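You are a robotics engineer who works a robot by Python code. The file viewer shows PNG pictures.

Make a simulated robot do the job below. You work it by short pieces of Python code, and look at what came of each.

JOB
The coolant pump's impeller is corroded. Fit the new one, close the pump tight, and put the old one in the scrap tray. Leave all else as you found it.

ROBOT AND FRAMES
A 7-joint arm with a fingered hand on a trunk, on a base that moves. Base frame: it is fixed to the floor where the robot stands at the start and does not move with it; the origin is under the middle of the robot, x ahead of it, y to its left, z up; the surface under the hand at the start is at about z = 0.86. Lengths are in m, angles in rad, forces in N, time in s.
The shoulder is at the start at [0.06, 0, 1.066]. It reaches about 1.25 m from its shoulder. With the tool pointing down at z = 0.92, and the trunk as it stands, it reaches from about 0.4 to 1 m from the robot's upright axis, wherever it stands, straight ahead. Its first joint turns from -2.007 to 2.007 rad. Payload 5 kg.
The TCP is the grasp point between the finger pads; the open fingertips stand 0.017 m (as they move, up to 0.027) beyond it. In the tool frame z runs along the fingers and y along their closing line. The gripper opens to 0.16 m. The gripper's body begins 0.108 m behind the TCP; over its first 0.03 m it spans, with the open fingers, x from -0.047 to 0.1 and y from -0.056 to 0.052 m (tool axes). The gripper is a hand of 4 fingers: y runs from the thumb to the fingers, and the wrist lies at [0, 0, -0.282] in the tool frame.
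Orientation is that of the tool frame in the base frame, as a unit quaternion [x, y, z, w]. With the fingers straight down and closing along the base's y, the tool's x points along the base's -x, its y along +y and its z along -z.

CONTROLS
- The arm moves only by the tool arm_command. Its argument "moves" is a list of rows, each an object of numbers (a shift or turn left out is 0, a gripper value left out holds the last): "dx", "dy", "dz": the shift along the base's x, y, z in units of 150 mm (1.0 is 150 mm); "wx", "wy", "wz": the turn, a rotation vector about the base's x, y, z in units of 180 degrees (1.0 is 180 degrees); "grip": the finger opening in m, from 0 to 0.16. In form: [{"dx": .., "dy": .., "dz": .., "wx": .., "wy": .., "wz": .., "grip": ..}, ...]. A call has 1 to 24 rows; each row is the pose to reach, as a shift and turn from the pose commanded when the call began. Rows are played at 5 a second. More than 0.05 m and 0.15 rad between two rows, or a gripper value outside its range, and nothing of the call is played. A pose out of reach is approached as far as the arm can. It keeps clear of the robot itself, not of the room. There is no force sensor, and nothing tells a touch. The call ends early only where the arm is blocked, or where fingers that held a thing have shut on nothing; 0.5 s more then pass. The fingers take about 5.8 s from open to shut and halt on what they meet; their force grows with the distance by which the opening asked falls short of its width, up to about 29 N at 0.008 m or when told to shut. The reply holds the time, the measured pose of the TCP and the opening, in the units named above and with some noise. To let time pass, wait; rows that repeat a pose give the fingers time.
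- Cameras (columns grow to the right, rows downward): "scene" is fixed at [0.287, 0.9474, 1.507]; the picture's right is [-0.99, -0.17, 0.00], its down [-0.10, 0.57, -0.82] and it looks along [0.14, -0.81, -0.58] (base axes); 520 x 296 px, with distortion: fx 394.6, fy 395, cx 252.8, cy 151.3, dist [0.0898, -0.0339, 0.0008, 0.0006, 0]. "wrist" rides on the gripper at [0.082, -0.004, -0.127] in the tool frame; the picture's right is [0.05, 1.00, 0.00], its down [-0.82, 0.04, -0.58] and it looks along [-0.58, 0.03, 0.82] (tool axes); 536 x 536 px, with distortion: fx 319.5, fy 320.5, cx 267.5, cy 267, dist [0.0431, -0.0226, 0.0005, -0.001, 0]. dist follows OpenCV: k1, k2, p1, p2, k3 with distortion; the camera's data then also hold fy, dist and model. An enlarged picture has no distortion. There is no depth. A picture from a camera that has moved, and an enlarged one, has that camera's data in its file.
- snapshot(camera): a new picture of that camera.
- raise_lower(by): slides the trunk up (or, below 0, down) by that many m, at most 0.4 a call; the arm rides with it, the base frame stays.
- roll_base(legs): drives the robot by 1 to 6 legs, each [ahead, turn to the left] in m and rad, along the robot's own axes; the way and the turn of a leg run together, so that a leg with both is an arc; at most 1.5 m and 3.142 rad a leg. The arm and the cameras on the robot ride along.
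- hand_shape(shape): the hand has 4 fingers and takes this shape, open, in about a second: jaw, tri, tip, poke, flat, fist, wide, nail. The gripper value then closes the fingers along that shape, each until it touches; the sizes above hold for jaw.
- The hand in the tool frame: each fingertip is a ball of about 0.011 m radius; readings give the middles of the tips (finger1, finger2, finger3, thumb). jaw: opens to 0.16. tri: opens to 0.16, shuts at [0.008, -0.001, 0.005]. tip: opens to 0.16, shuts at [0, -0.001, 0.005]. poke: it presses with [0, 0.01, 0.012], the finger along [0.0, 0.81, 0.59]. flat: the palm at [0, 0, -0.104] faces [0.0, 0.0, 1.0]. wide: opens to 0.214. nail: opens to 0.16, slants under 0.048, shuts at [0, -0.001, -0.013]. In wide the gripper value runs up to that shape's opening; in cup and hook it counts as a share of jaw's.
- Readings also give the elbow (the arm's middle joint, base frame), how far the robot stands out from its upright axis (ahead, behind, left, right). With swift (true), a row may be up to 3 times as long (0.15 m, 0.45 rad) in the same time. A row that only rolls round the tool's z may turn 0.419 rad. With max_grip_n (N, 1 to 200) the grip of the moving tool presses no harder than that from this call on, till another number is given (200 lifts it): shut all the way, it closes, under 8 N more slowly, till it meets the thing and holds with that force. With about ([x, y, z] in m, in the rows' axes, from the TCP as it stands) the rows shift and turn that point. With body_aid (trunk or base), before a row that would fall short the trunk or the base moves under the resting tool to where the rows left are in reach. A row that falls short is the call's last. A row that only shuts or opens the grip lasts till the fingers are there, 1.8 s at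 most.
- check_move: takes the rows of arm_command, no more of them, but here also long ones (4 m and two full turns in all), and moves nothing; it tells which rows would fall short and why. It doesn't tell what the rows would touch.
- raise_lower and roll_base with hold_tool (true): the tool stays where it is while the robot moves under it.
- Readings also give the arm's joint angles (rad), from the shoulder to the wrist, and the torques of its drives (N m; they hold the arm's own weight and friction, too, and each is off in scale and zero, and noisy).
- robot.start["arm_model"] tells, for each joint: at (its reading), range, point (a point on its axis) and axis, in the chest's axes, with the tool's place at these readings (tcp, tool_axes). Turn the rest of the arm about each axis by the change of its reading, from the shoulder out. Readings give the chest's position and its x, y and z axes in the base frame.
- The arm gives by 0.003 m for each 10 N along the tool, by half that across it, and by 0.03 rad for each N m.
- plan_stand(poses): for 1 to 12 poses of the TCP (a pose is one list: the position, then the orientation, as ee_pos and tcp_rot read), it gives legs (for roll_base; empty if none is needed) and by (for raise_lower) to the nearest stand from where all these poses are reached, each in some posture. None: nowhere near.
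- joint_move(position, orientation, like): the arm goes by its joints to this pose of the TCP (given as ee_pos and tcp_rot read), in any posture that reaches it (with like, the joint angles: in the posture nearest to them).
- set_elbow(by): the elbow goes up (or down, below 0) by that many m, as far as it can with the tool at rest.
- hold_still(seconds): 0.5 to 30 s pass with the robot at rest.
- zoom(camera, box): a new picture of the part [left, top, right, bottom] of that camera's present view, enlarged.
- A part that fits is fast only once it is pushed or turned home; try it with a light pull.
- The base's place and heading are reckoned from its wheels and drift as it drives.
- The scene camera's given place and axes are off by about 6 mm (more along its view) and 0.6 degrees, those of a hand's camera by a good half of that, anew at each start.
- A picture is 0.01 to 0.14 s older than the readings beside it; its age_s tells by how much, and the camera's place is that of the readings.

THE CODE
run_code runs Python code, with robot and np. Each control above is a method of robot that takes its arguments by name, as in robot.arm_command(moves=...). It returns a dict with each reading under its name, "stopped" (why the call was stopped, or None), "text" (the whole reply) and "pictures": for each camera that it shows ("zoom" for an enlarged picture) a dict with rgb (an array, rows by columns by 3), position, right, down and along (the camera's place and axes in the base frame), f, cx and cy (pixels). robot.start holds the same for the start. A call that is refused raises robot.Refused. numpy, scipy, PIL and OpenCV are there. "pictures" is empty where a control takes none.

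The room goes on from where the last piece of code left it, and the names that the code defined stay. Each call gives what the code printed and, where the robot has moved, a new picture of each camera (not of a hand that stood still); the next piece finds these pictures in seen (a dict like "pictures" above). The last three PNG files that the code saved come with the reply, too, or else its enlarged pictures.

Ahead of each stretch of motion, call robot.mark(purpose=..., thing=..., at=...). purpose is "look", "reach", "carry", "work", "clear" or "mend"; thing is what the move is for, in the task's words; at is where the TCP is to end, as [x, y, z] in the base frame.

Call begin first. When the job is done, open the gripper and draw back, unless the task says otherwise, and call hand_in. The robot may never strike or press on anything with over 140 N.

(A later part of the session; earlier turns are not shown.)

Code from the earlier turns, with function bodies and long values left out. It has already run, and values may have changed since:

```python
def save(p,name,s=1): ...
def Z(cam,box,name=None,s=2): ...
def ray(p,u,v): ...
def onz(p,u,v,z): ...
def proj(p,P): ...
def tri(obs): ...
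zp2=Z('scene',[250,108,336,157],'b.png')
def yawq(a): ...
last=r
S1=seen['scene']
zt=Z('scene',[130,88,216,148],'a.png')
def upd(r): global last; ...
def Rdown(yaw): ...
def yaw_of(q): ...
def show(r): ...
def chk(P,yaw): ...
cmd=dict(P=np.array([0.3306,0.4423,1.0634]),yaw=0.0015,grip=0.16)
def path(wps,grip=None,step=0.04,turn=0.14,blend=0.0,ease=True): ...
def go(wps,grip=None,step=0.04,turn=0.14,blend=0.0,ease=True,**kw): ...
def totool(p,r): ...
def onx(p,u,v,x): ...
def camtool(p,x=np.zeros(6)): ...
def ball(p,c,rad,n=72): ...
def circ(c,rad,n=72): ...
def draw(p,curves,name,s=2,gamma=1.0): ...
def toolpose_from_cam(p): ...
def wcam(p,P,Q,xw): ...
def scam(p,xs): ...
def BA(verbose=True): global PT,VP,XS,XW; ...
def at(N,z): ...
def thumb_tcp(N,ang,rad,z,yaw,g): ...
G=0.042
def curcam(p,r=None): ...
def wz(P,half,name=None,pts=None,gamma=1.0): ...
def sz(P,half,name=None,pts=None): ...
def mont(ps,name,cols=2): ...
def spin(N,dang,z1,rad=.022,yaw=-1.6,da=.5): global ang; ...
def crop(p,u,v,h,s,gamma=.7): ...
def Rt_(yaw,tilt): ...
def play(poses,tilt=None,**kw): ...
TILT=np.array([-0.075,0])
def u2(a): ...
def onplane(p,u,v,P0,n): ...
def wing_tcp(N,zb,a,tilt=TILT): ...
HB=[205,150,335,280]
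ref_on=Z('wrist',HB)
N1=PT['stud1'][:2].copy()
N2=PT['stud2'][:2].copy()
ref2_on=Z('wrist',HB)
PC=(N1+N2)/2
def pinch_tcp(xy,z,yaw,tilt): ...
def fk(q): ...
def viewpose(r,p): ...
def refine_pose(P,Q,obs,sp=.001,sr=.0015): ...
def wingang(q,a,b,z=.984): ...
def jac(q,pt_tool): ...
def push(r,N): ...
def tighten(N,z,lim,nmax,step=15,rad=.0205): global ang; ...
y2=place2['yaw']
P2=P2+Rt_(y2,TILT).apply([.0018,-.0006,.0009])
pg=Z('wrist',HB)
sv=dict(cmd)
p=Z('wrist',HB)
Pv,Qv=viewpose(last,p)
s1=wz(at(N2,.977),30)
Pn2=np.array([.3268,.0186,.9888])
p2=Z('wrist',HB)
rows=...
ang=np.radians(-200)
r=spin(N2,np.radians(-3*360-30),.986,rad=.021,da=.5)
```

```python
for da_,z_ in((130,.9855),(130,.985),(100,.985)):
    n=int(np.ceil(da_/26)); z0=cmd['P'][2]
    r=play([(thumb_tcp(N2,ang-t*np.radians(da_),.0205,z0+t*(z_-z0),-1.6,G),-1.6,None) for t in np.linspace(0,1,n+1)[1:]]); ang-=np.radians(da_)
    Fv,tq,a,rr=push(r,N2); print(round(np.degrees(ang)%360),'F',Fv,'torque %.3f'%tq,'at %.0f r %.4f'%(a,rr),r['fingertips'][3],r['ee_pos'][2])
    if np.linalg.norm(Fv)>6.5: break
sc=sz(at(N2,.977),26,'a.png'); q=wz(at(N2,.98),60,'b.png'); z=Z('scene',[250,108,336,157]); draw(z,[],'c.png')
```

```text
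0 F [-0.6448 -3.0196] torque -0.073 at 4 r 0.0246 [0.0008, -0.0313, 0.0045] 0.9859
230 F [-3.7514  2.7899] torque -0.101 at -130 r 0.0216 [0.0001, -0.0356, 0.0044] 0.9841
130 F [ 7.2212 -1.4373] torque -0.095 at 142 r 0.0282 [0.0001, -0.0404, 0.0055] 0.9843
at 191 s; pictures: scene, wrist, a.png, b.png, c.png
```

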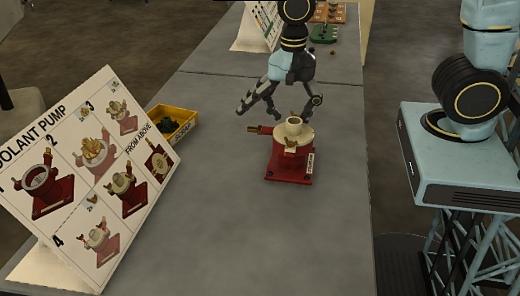

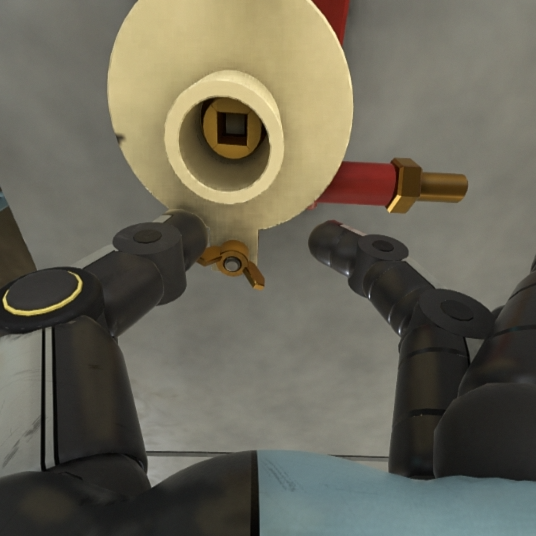

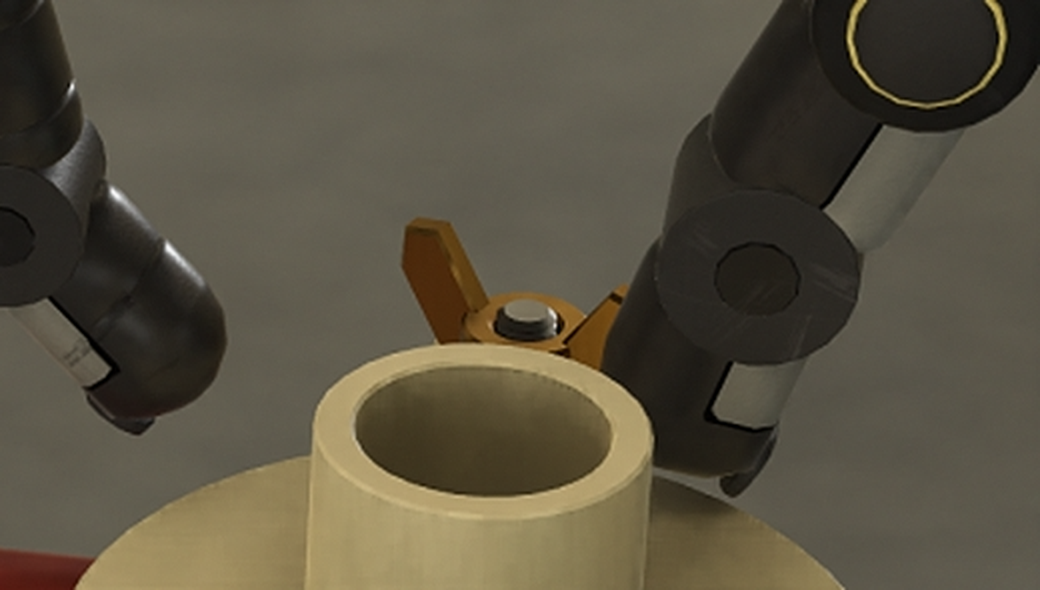

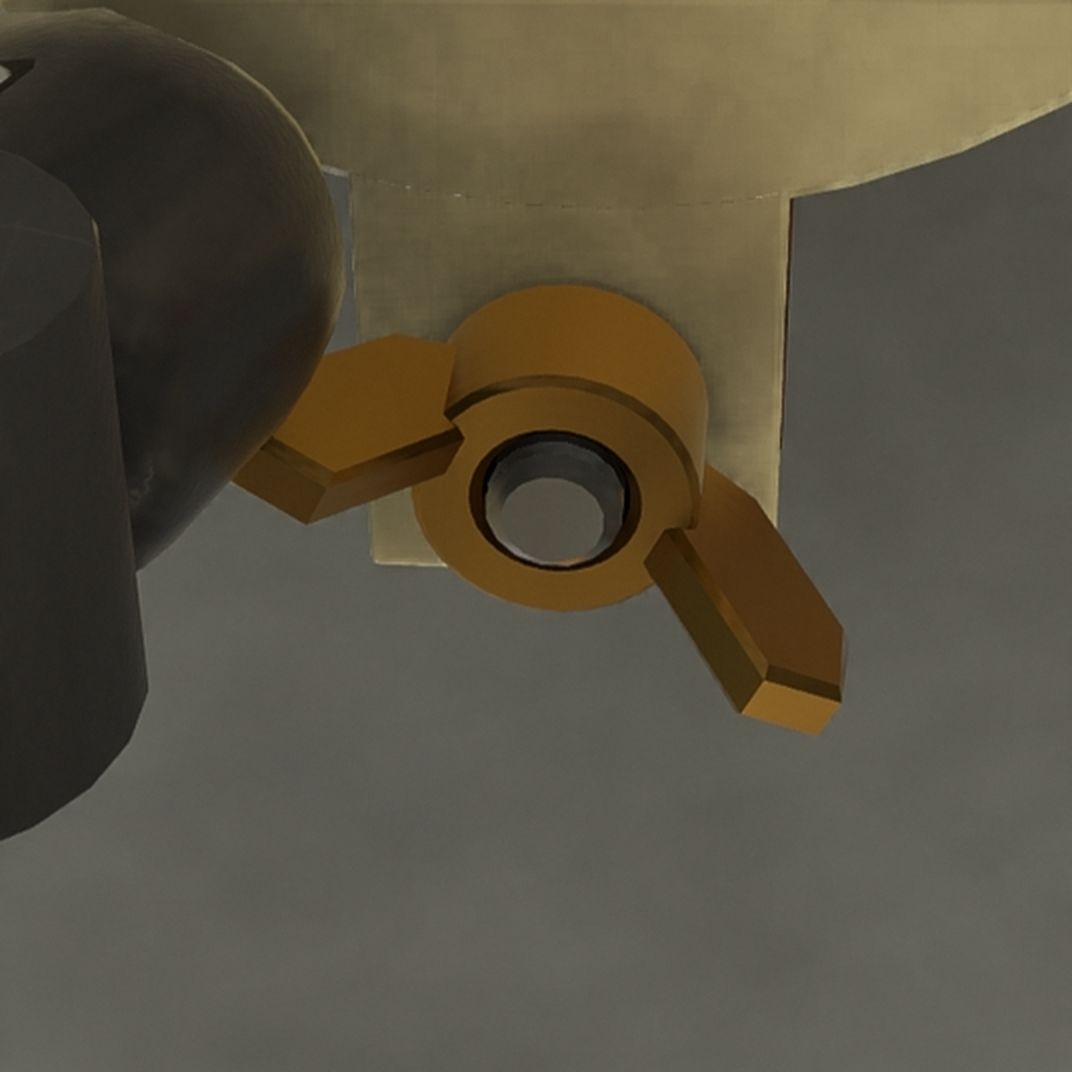

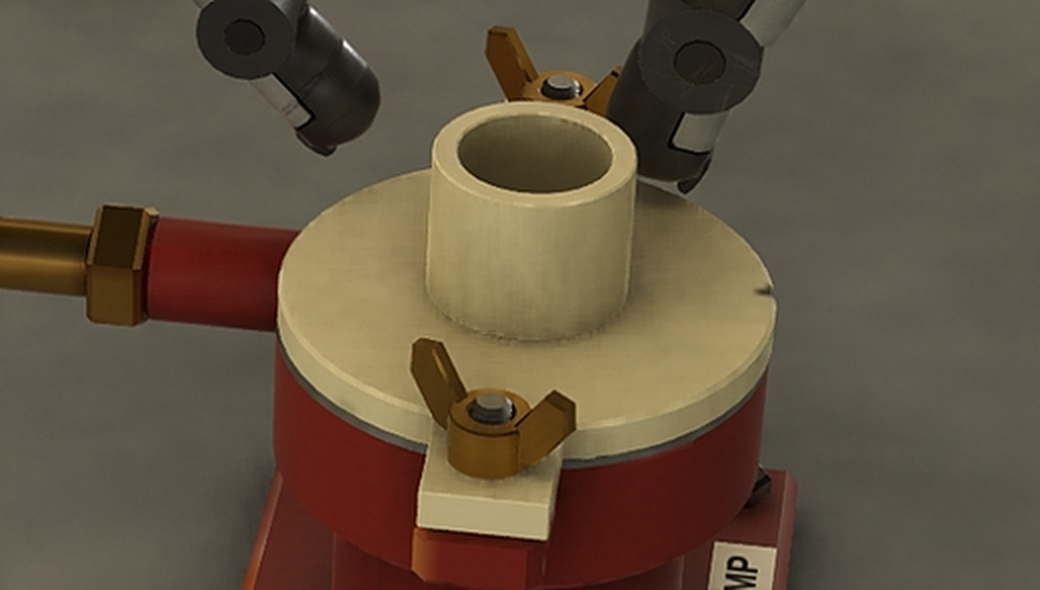

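```python
c=onz(q,552/2,521/2,.9772); b=onz(q,828/2,718/2,.9843); wang=np.arctan2(*(b-c)[1::-1]); print(np.degrees(wang),np.linalg.norm((b-c)[:2]))
def side_tcp(N,w,z,along=.0148,lat=.015):
    T=N+along*u2(w)+lat*u2(w+np.pi/2)
    return at(T+(G/2+.013)*u2(w),z),w-np.pi/2
robot.mark(purpose='work',thing='far wing nut: tighten',at=list(side_tcp(N2,wang-1.2,.9845)[0]))
Pe,ye=side_tcp(N2,wang+.1,.9845)
rows=[(thumb_tcp(N2,np.radians(a),.0235,.985,y,G),y,None) for a,y in((112,-1.6),(90,-1.62),(66,-1.74),(42,-1.87))]+[(Pe,ye,None)]
print([round(x[1],3) for x in rows])
r=play(rows); wcmd=wang+.1; print(push(r,N2))
def tighten2(N,z,lim,nmax,k=2):
    global wcmd
    tq=0
    for i in range(nmax):
        kk=k if abs(tq)<.2 else 1
        rows=[(*side_tcp(N,wcmd-.14*(j+1),z),None) for j in range(kk)]; wcmd-=.14*kk
        r=play(rows); Fv,tq,a,rr=push(r,N)
        print('w %.0f'%np.degrees(wcmd),'F',Fv,'torque %.3f'%tq,'thumb at %.0f (lag %.1f) r %.4f'%(a,(a-np.degrees(wcmd)-45.4+180)%360-180,rr),r['fingertips'][3],r['ee_pos'][2],r['joint torques'][6])
        if abs(tq)>lim or np.linalg.norm(Fv)>32: break
tighten2(N2,.9845,.3,6)
sc=sz(at(N2,.977),26,'a.png'); q=wz(at(N2,.98),70,'b.png')
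```

```text
-27.63416702973152 0.01837966764947139
[-1.6, -1.62, -1.74, -1.87, np.float64(-1.953)]
(array([-1.037 , -0.9474]), np.float64(-0.009093811694314514), np.float64(24.13158651134548), np.float64(0.020637043961197938))
w -38 F [-1.1871 -1.8857] torque -0.035 thumb at 9 (lag 1.9) r 0.0212 [0.0005, -0.0339, 0.0032] 0.9845 -0.02
w -54 F [-7.5803 -4.3976] torque -0.100 thumb at -1 (lag 7.1) r 0.0217 [0.0005, -0.0339, 0.0032] 0.9839 -0.12
w -70 F [-8.1363 -3.2666] torque -0.111 thumb at -17 (lag 7.5) r 0.0201 [0.0002, -0.0351, 0.0048] 0.9844 -0.17
w -86 F [-10.3427  -2.7655] torque -0.164 thumb at -32 (lag 8.5) r 0.0209 [-0.0003, -0.0349, 0.0044] 0.984 -0.2
w -102 F [-10.3779  -1.24  ] torque -0.201 thumb at -49 (lag 7.5) r 0.0231 [-0.0009, -0.0345, 0.004] 0.9855 -0.17
w -110 F [-13.3644  -0.5873] torque -0.250 thumb at -56 (lag 8.6) r 0.0219 [-0.0009, -0.0345, 0.004] 0.983 -0.16
at 197 s; pictures: scene, wrist, a.png, b.png
```

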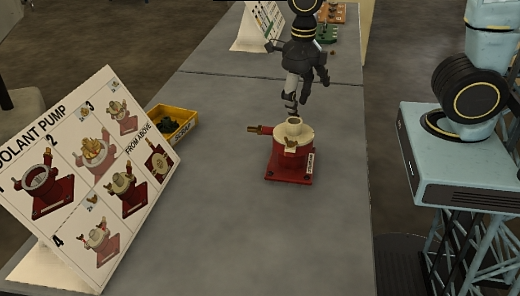

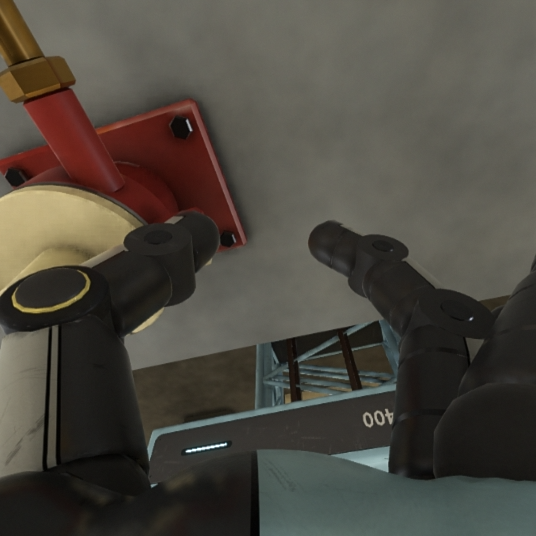

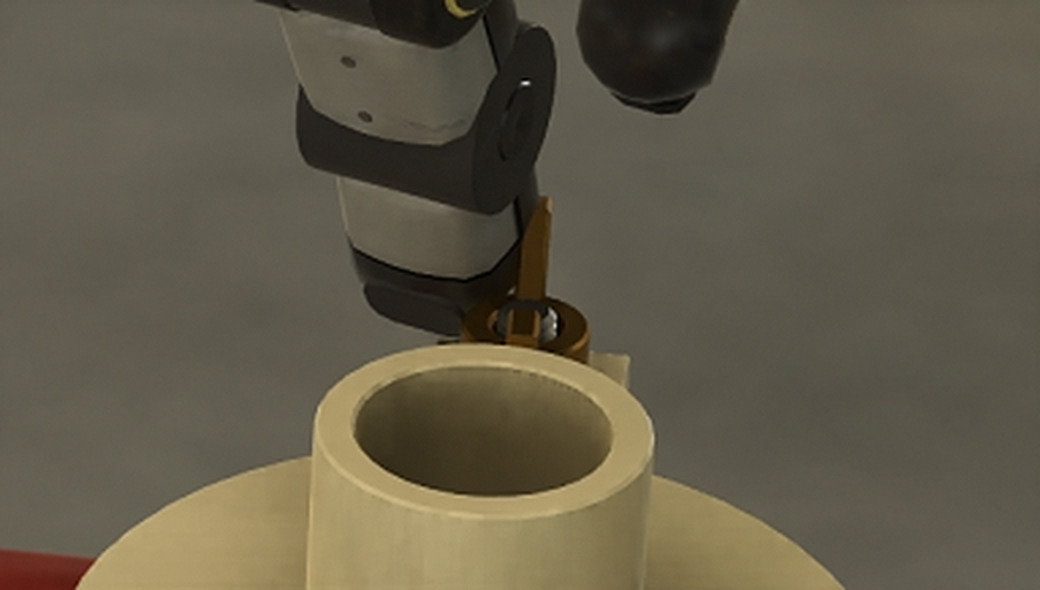

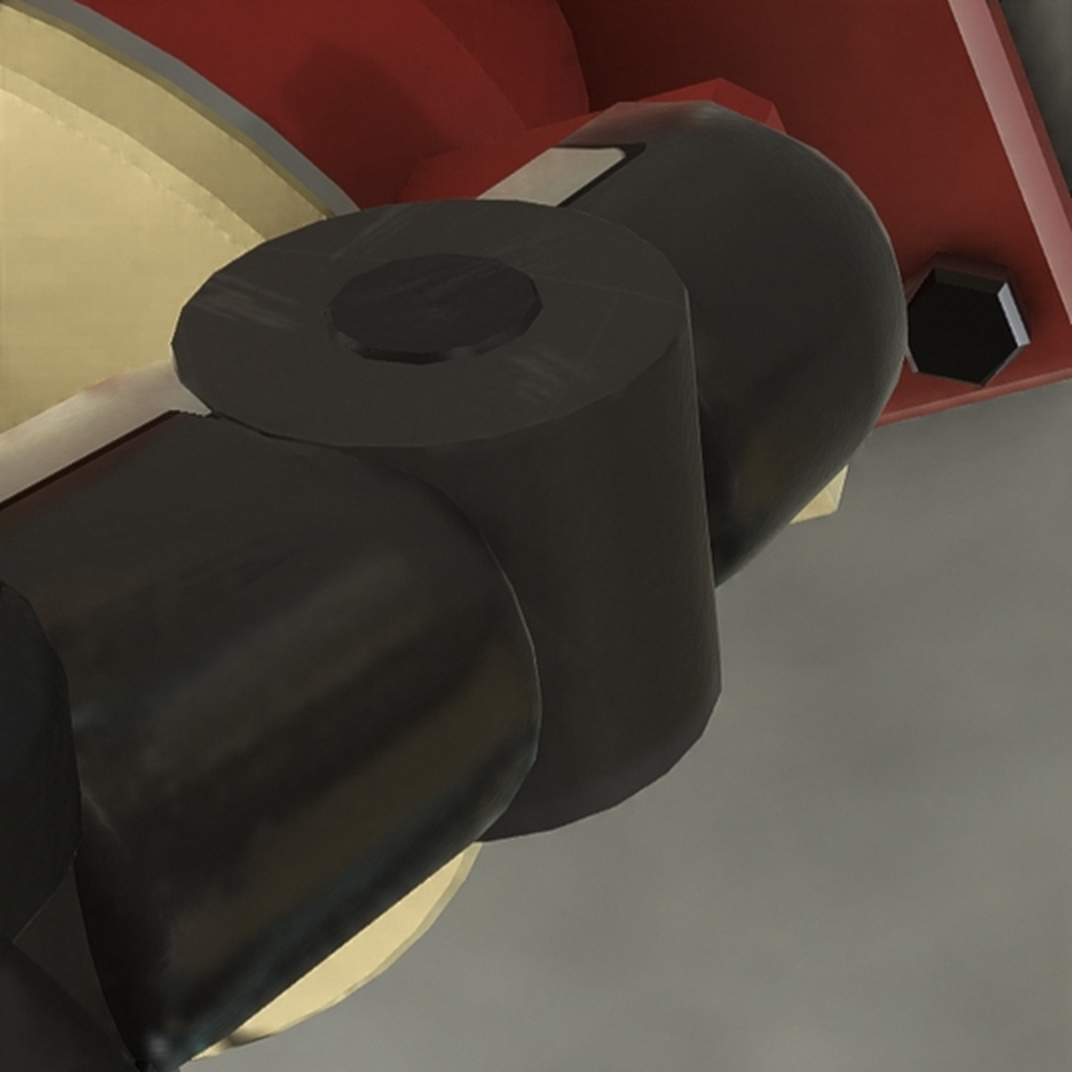

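```python
print(last['joint angles'])
tighten2(N2,.9845,.38,6,k=1); print(last['joint angles'])
sc=sz(at(N2,.977),26,'a.png'); z=Z('scene',[250,108,336,157]); draw(z,[],'b.png')
```

```text
[-0.033, -0.003, -0.077, 2.368, -0.003, 0.77, 1.897]
w -118 F [-11.6074   0.581 ] torque -0.222 thumb at -64 (lag 9.2) r 0.0219 [-0.0009, -0.0345, 0.004] 0.9849 -0.14
w -126 F [-12.8592   0.8007] torque -0.254 thumb at -77 (lag 3.5) r 0.0205 [-0.0009, -0.0345, 0.004] 0.9846 -0.29
w -134 F [-13.4825   1.9719] torque -0.292 thumb at -83 (lag 6.0) r 0.0223 [-0.0009, -0.0345, 0.004] 0.9836 -0.23
w -142 F [-13.053    3.6734] torque -0.276 thumb at -89 (lag 7.6) r 0.0212 [-0.0009, -0.0345, 0.004] 0.9841 -0.27
w -150 F [-14.8481   7.5267] torque -0.335 thumb at -93 (lag 12.3) r 0.0221 [0.0001, -0.0352, 0.0039] 0.9843 -0.31
w -158 F [-15.9249   8.7938] torque -0.369 thumb at -100 (lag 12.4) r 0.0214 [0.0001, -0.0352, 0.0039] 0.9838 -0.43
[-0.019, -0.077, -0.019, 2.447, -0.007, 0.761, 2.786]
at 201 s; pictures: scene, wrist, a.png, b.png
```

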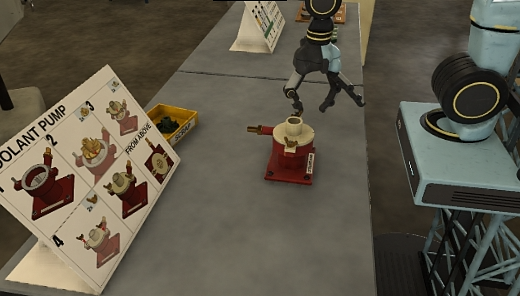

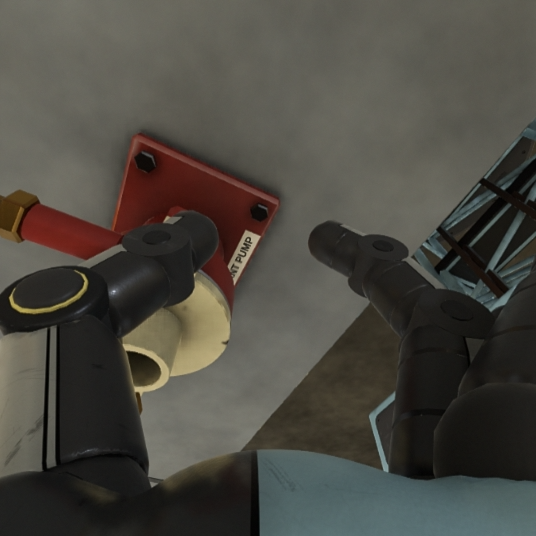

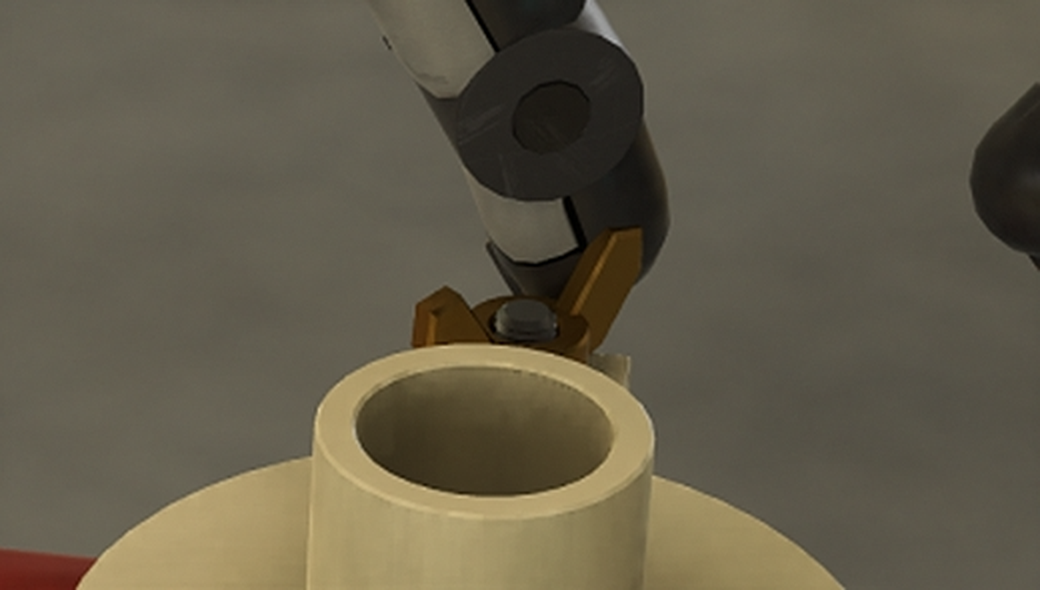

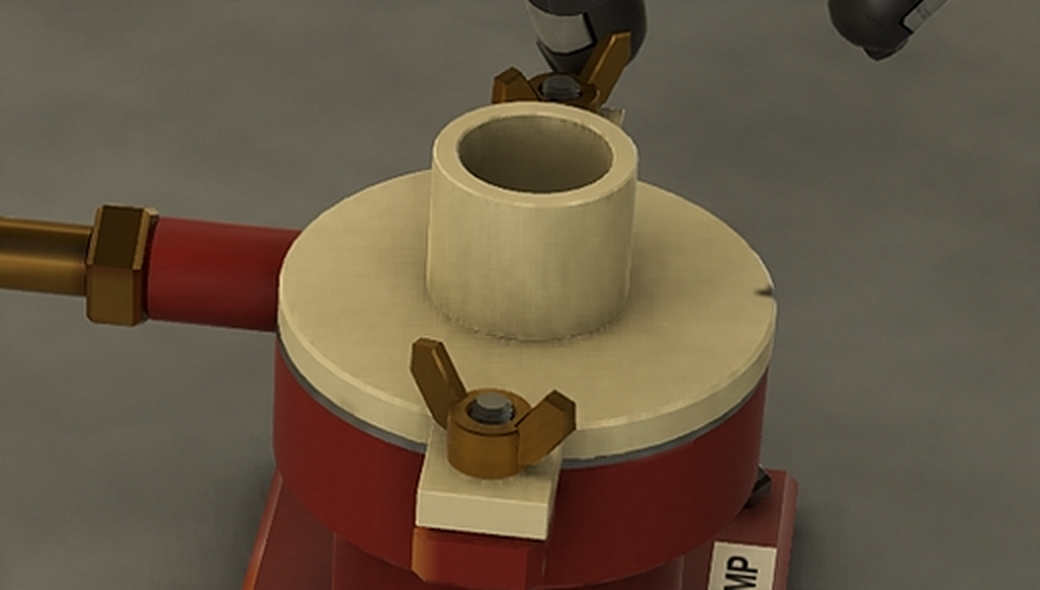

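```python
robot.mark(purpose='work',thing='far wing nut: tighten',at=list(thumb_tcp(N2,np.radians(-170),.021,.9845,-4.46,G)))
ang=wcmd+np.arctan2(.015,.0148); yf=cmd['yaw']-.13
for i in range(8):
    ang-=.16; r=play([(thumb_tcp(N2,ang,.0208,.9842,yf,G),yf,None)])
    Fv,tq,a,rr=push(r,N2); print(round(np.degrees(ang)),'F',Fv,'torque %.3f'%tq,'at %.0f r %.4f'%(a,rr),r['fingertips'][3],r['ee_pos'][2],r['joint torques'][6],r['joint angles'][3],r['joint angles'][6])
    if abs(tq)>.55 or np.linalg.norm(Fv)>28 or rr>.026: break
sc=sz(at(N2,.977),26,'a.png'); z=Z('scene',[250,108,336,157]); draw(z,[],'b.png')
```

```text
-122 F [-15.9696   9.9203] torque -0.411 at -107 r 0.0227 [0.0001, -0.0352, 0.0039] 0.9842 -0.43 2.45 2.934
-131 F [-17.126   12.6059] torque -0.462 at -111 r 0.0225 [0.0001, -0.0352, 0.0039] 0.9854 -0.61 2.452 2.941
-140 F [-21.3534  17.4183] torque -0.595 at -112 r 0.0226 [0.0001, -0.0352, 0.0039] 0.9849 -0.74 2.456 2.951
at 203 s; pictures: scene, wrist, a.png, b.png
```

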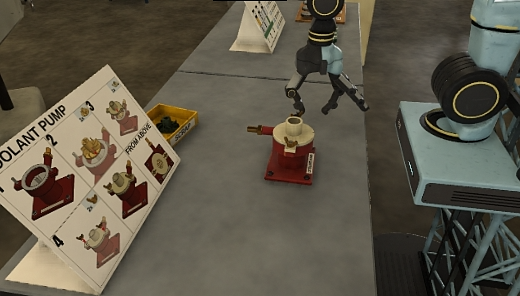

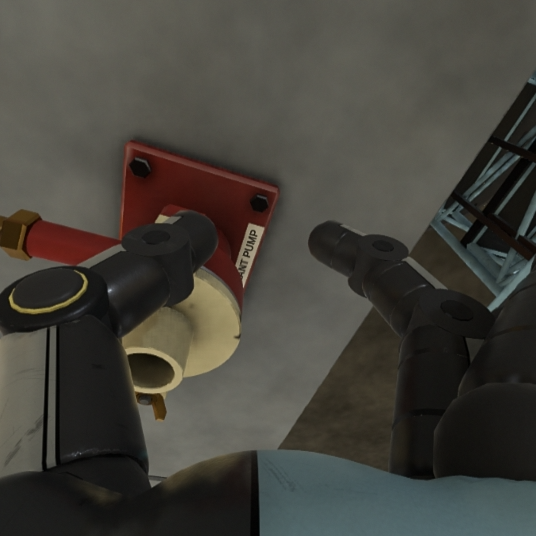

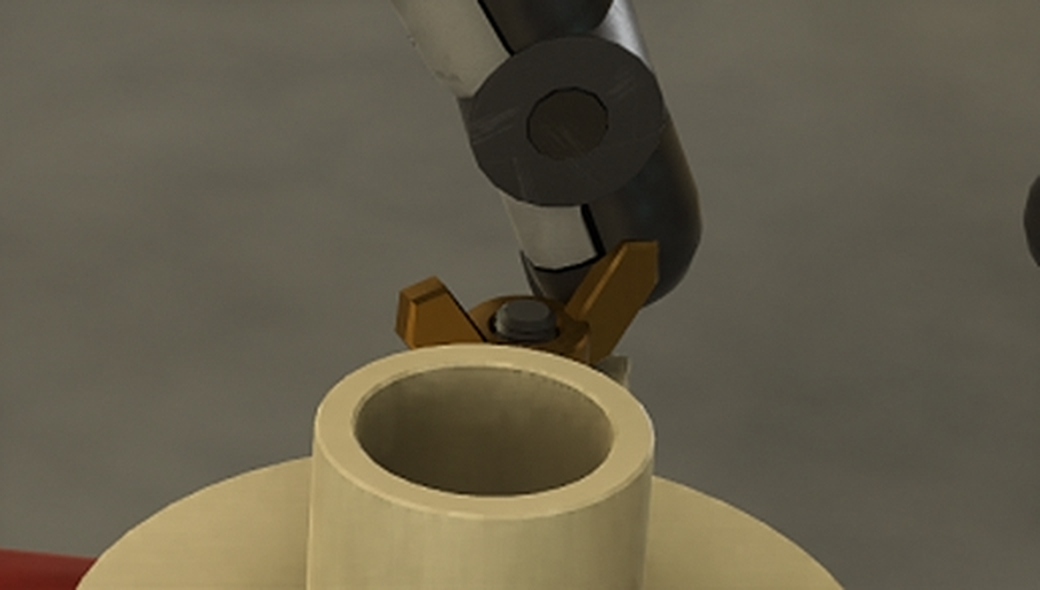

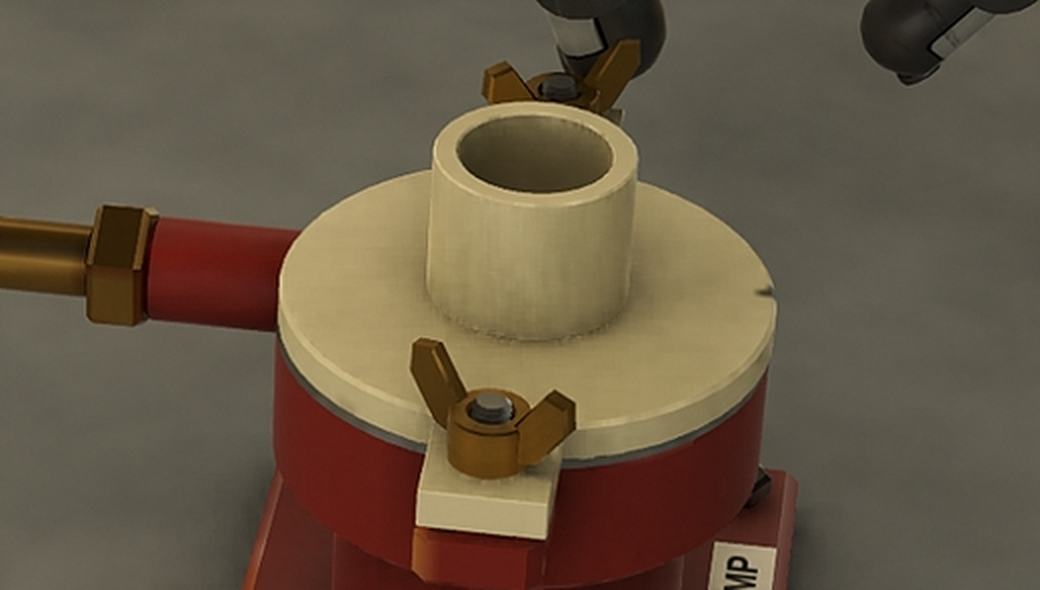

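```python
qz=scam(z,XS); a=onz(qz,421/2,341/2,.9845); b=onz(qz,566/2,396/2,.9845); w1=np.arctan2(*(a-b)[1::-1]); print(np.degrees(w1),(a+b)/2)
Pe,ye=side_tcp(N1,w1+.2,.9845,along=.0155,lat=.0155)
robot.mark(purpose='reach',thing='near wing nut',at=list(Pe))
Pa=thumb_tcp(N2,np.radians(-98),.0225,.985,yf,G)
rows=[(thumb_tcp(N2,np.radians(-112),.0215,.9845,yf,G),yf,None),(Pa,yf,None)]
sv=dict(cmd); cmd['P']=Pa
rows+=path([(at(Pa[:2],1.035),yf),(at(Pe[:2],1.035),ye),(Pe+[0,0,.022],ye)],step=.03,turn=.148,blend=.02)
cmd.update(sv); print(len(rows))
r=play(rows); show(r)
sc=sz(at(N1,.985),30,'a.png'); q=wz(at(N2,.977),45,'b.png')
```

```text
-26.800455693556756 [0.331  0.1604 0.9845]
23
t 207.9 pos [0.3815, 0.1646, 1.0064] yaw -1.835 zax [-0.0032 -0.0024 -1.    ] open 0.0413 stopped None
  q [-0.229, 0.124, 0.127, 2.161, -0.024, 0.86, 0.637] tau [-1.61, -16.43, -0.06, -19.19, -0.81, 0.23, 0.02] chest [-0.1288, -0.0004, 1.0657]
  tips [[0.03, 0.1243, -0.0153], [0.0004, 0.0323, 0.0056], [-0.03, 0.1245, -0.0157], [-0.0002, -0.0325, 0.0043]]
at 208 s; pictures: scene, wrist, a.png, b.png
```

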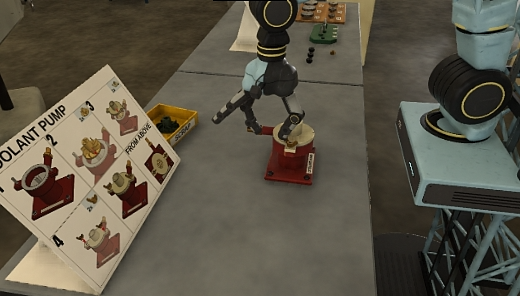

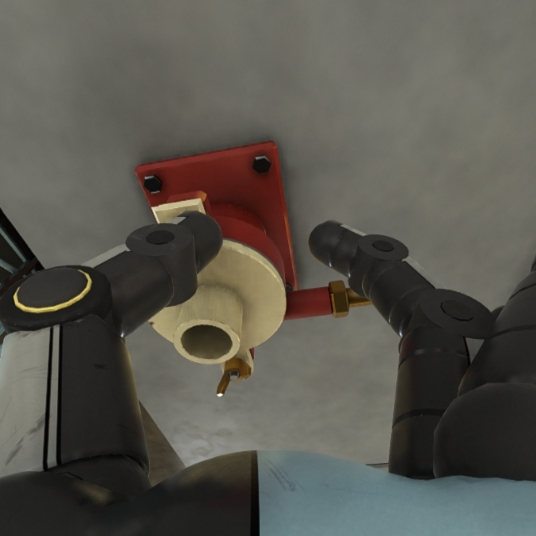

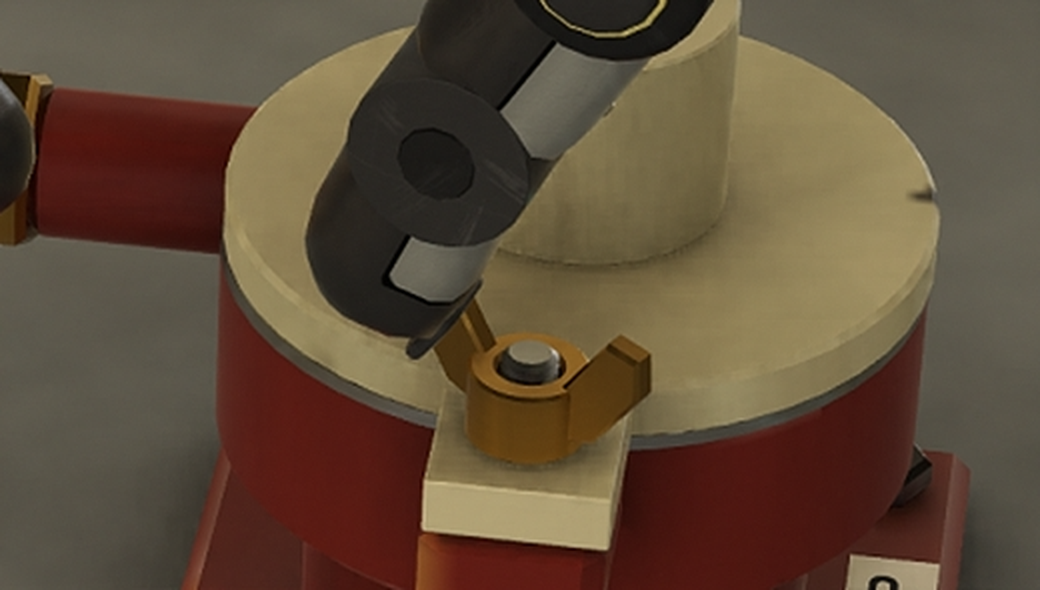

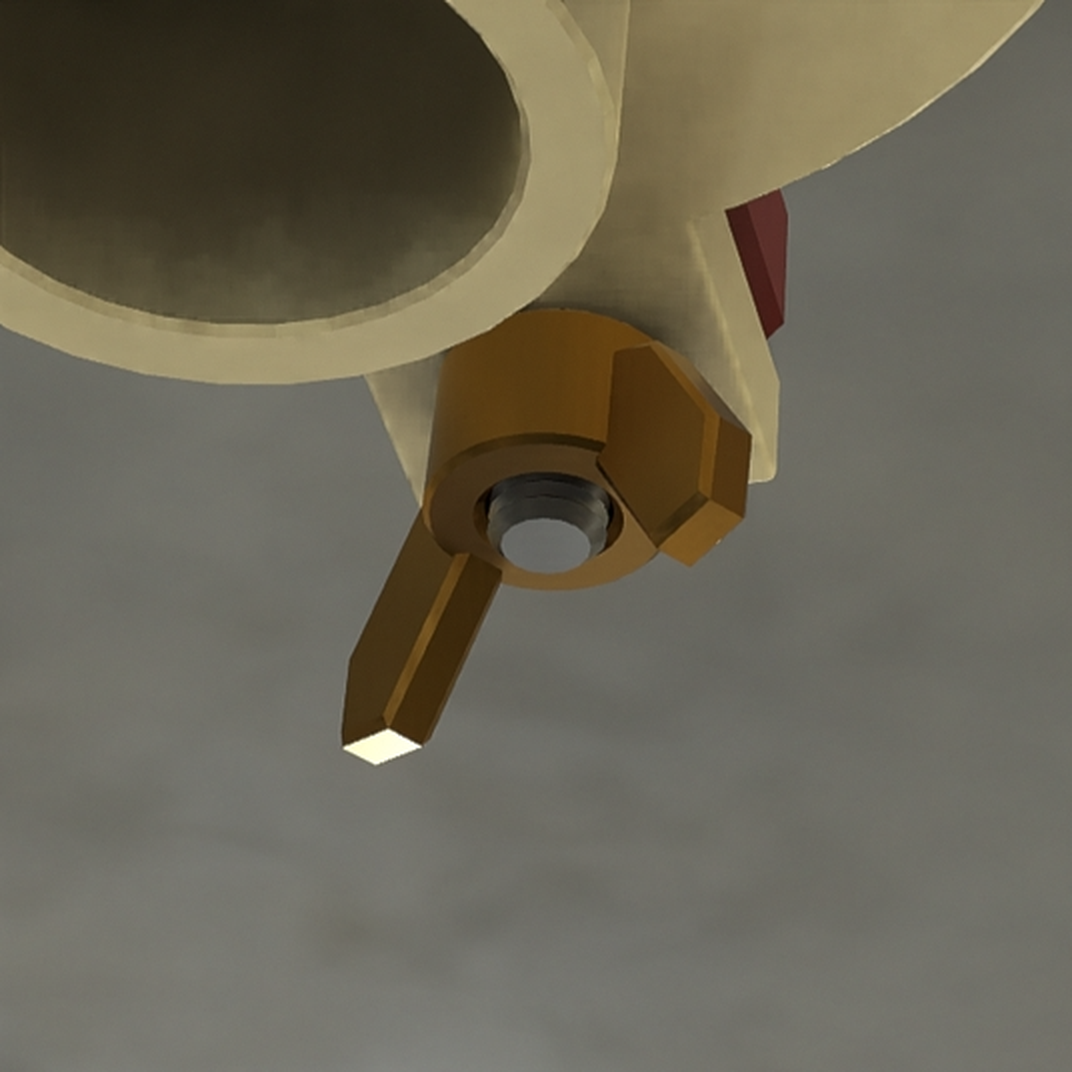

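```python
print('nut2 angle',wingang(q,(730,530),(358,757)))
robot.mark(purpose='work',thing='near wing nut: tighten',at=list(side_tcp(N1,w1-.5,.9845)[0]))
rows=[(Pe+[0,0,d],ye,None) for d in(.014,.005,0)]+[(*side_tcp(N1,w1+d,.9842),None) for d in(.06,-.08,-.22)]
r=play(rows); wcmd=w1-.22; print(push(r,N1))
tighten2(N1,.9842,.52,6,k=1)
sc=sz(at(N1,.985),30,'a.png')
```

```text
nut2 angle (np.float64(31.853992376758317), array([0.3271, 0.0315, 0.984 ]))
(array([-2.5408, -1.4932]), np.float64(-0.022590546245809424), np.float64(9.716950539803069), np.float64(0.021661405749182128))
w -47 F [-7.027  -5.9103] torque -0.108 thumb at 5 (lag 7.5) r 0.0207 [-0.0002, -0.0345, 0.0038] 0.9852 -0.18
w -55 F [-9.5061 -6.8154] torque -0.142 thumb at 2 (lag 12.5) r 0.0222 [0.0003, -0.0359, 0.0034] 0.9852 -0.16
w -63 F [-16.1958 -10.4539] torque -0.240 thumb at 1 (lag 18.7) r 0.0233 [0.0003, -0.0359, 0.0034] 0.9843 -0.36
w -71 F [-20.5949 -12.486 ] torque -0.309 thumb at -2 (lag 24.5) r 0.0237 [-0.0009, -0.0362, 0.006] 0.9856 -0.55
w -80 F [-24.4566 -13.1235] torque -0.323 thumb at -0 (lag 33.8) r 0.0244 [-0.0004, -0.0382, 0.0055] 0.9854 -0.6
w -88 F [-31.886  -16.4285] torque -0.538 thumb at -7 (lag 35.5) r 0.0269 [-0.0004, -0.0382, 0.0055] 0.985 -0.62
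at 214 s; pictures: scene, wrist, a.png
```

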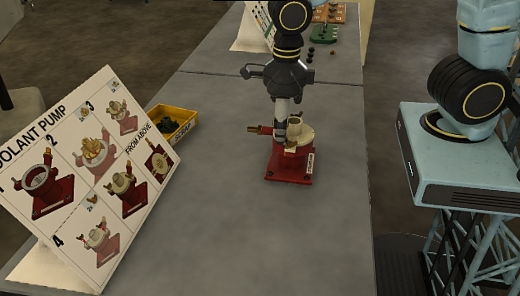

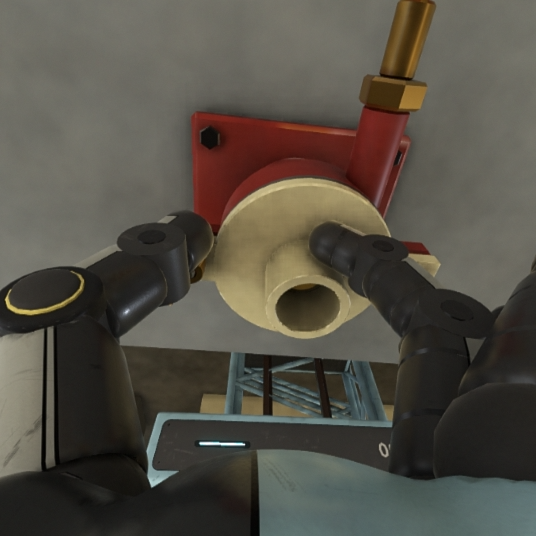

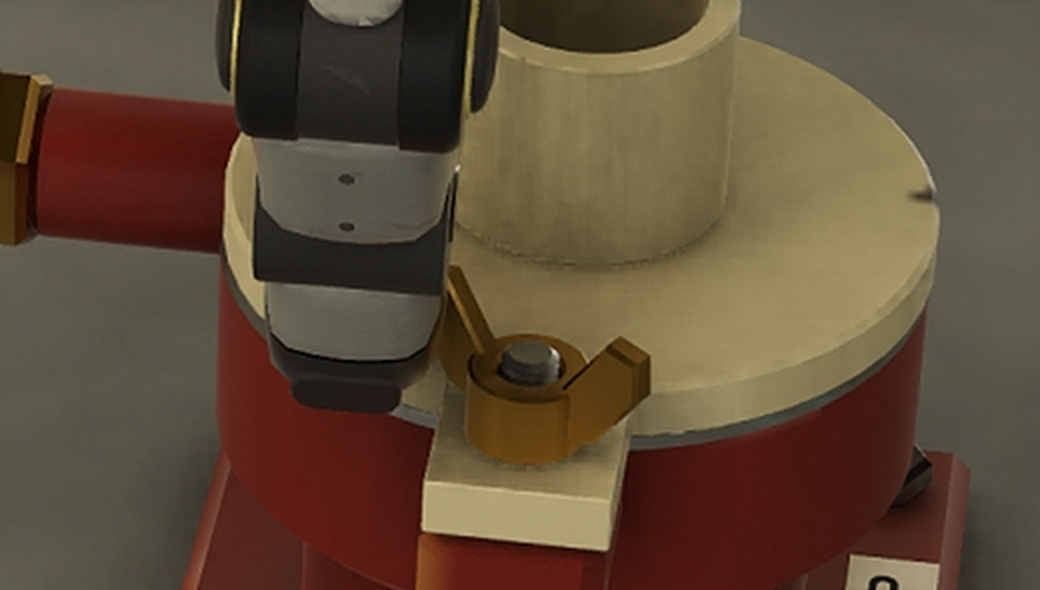

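```python
Pf=np.array([.42,.12,1.13]); yy=cmd['yaw']
robot.mark(purpose='clear',thing='coolant pump',at=list(Pf))
Pa=cmd['P']+[.017,.015,.001]
rows=[(cmd['P']+[.009,.007,0],yy,None),(Pa,yy,None)]
sv=dict(cmd); cmd['P']=Pa
up=path([(at(Pa[:2],1.06),yy),(Pf,yy)],step=.025,blend=.03)
cmd.update(sv)
rows+=[(P,y,None if i<2 else .12) for i,(P,y,g) in enumerate(up)]
r=play(rows); show(r)
z=Z('scene',[250,108,336,157]); zt2=Z('scene',[130,88,216,148]); mont([zp2,z,zt,zt2],'a.png')
Sf=robot.snapshot(camera='scene')['pictures']['scene']; mont([S1,Sf],'b.png'); draw(z,[],'c.png')
```

```text
t 216.2 pos [0.4201, 0.1203, 1.1301] yaw -3.100 zax [ 0.0001 -0.004  -1.    ] open 0.1158 stopped None
  q [-0.26, 0.047, -0.017, 1.948, -0.002, 1.147, 1.772] tau [-1.44, -16.11, -0.31, -21.85, -0.98, 0.23, 0.03] chest [-0.1293, -0.0004, 1.0655]
  tips [[0.03, 0.1243, -0.0153], [-0.0002, 0.0707, 0.0068], [-0.03, 0.1245, -0.0157], [0.0008, -0.0713, 0.0042]]
at 216 s; pictures: scene, wrist, a.png, b.png, c.png
```

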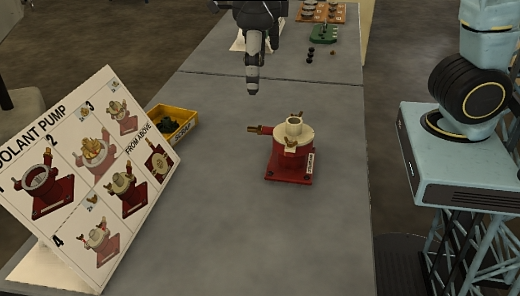

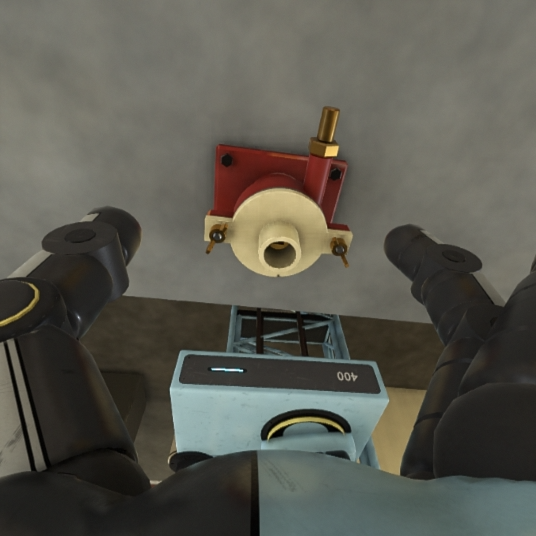

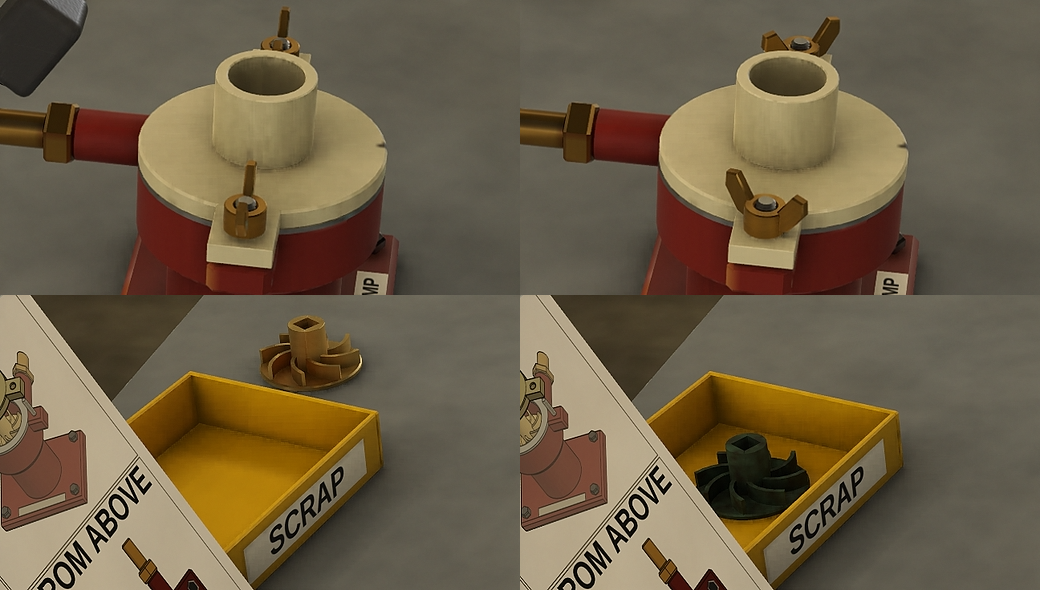

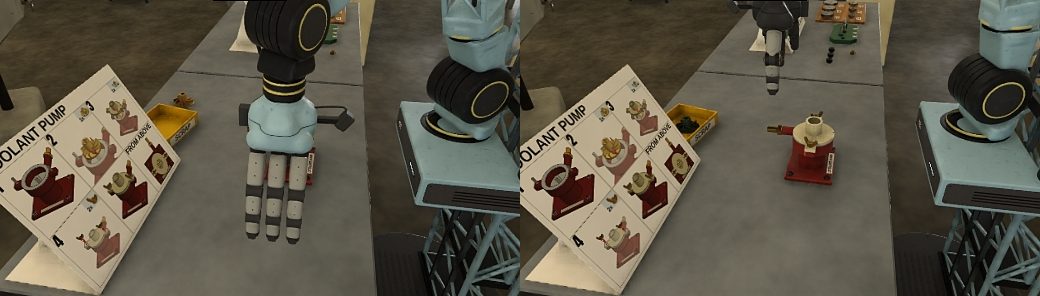

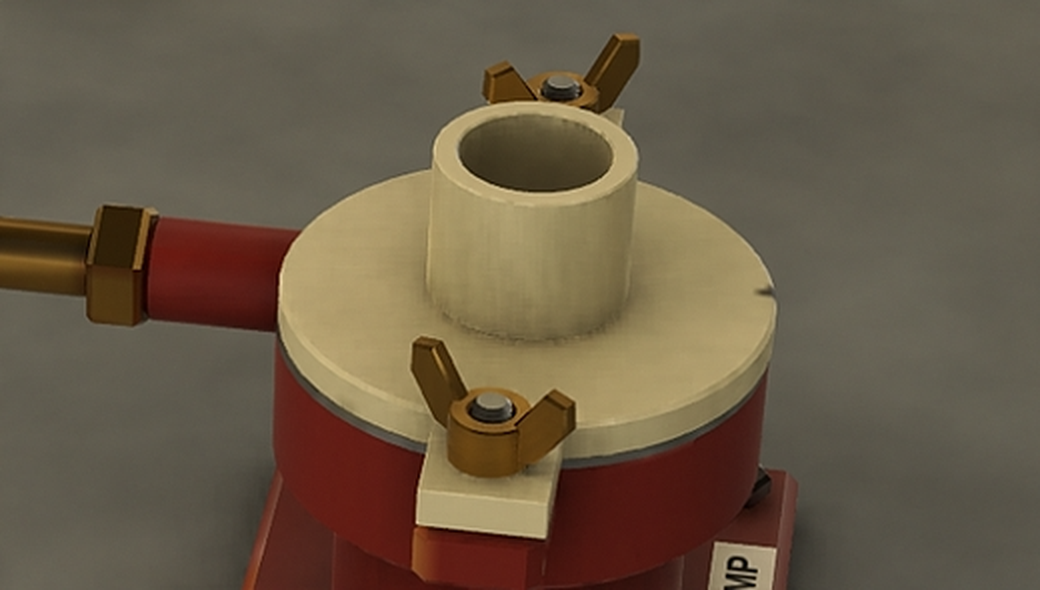

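```python
q=wz(at(PC,.97),85,'a.png'); mont([wz(at(N1,.97),28),wz(at(N2,.97),28)],'b.png')
```

```text
at 216 s; pictures: a.png, b.png
```

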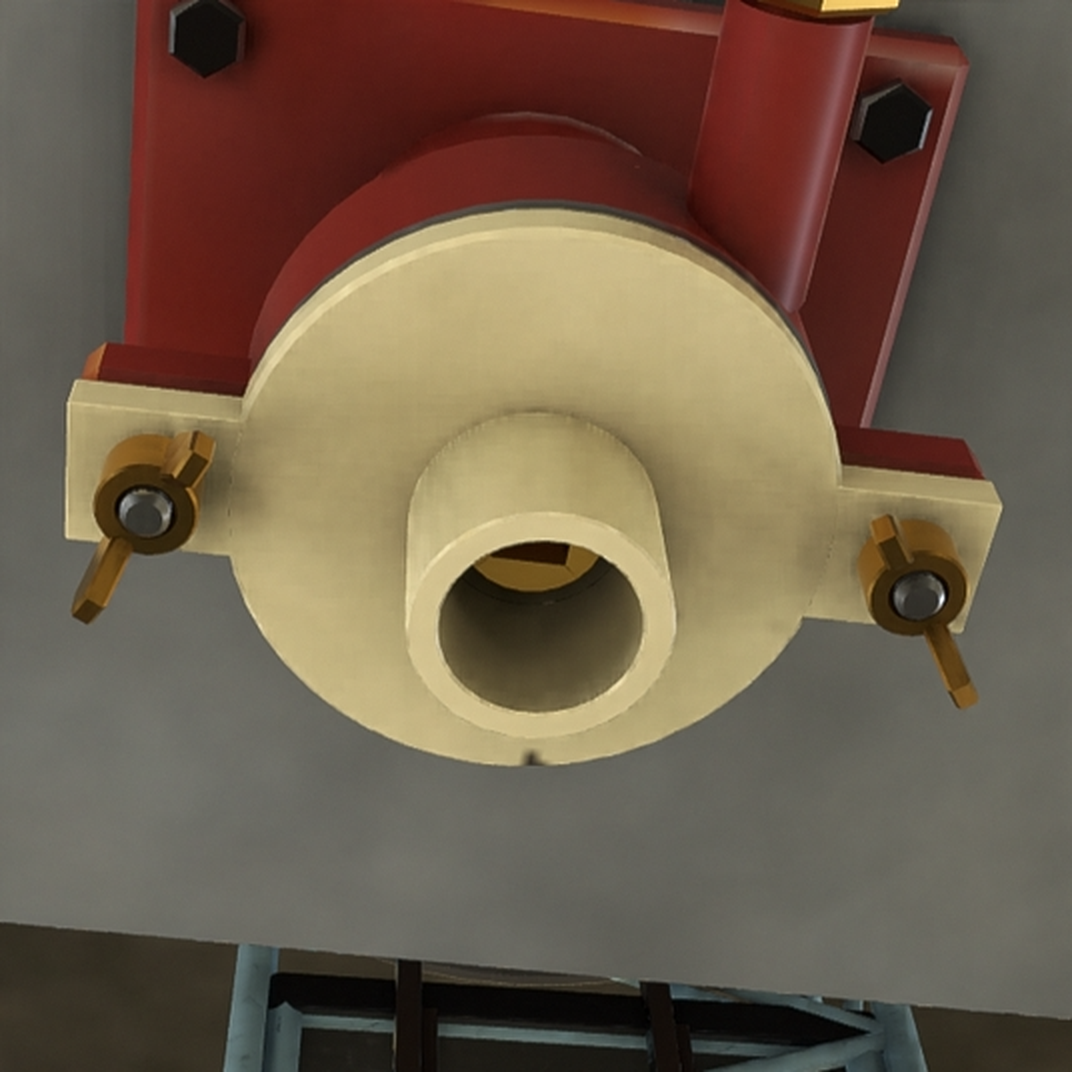

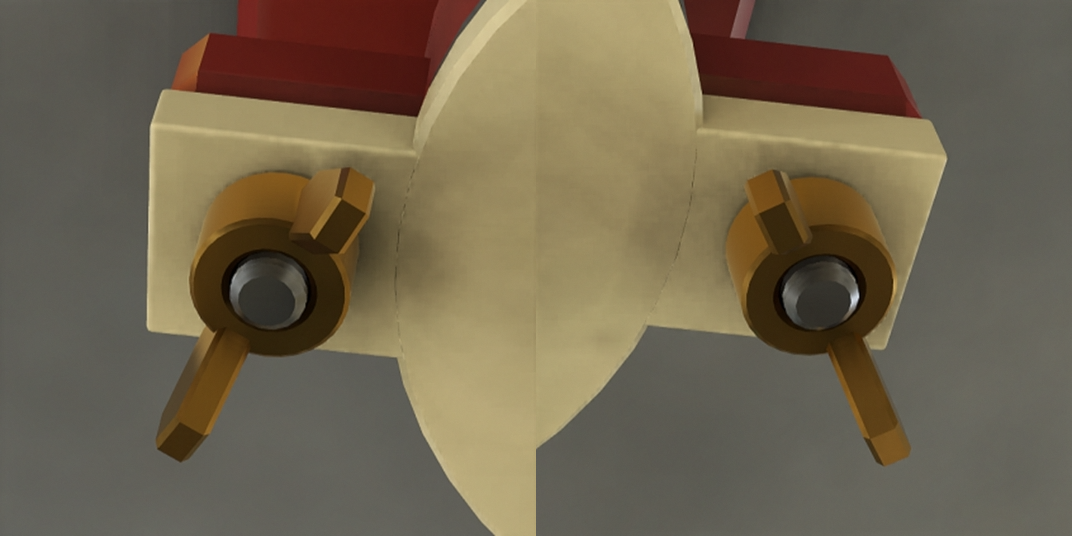

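Request:
hand_in()

```text
Handed in.
```

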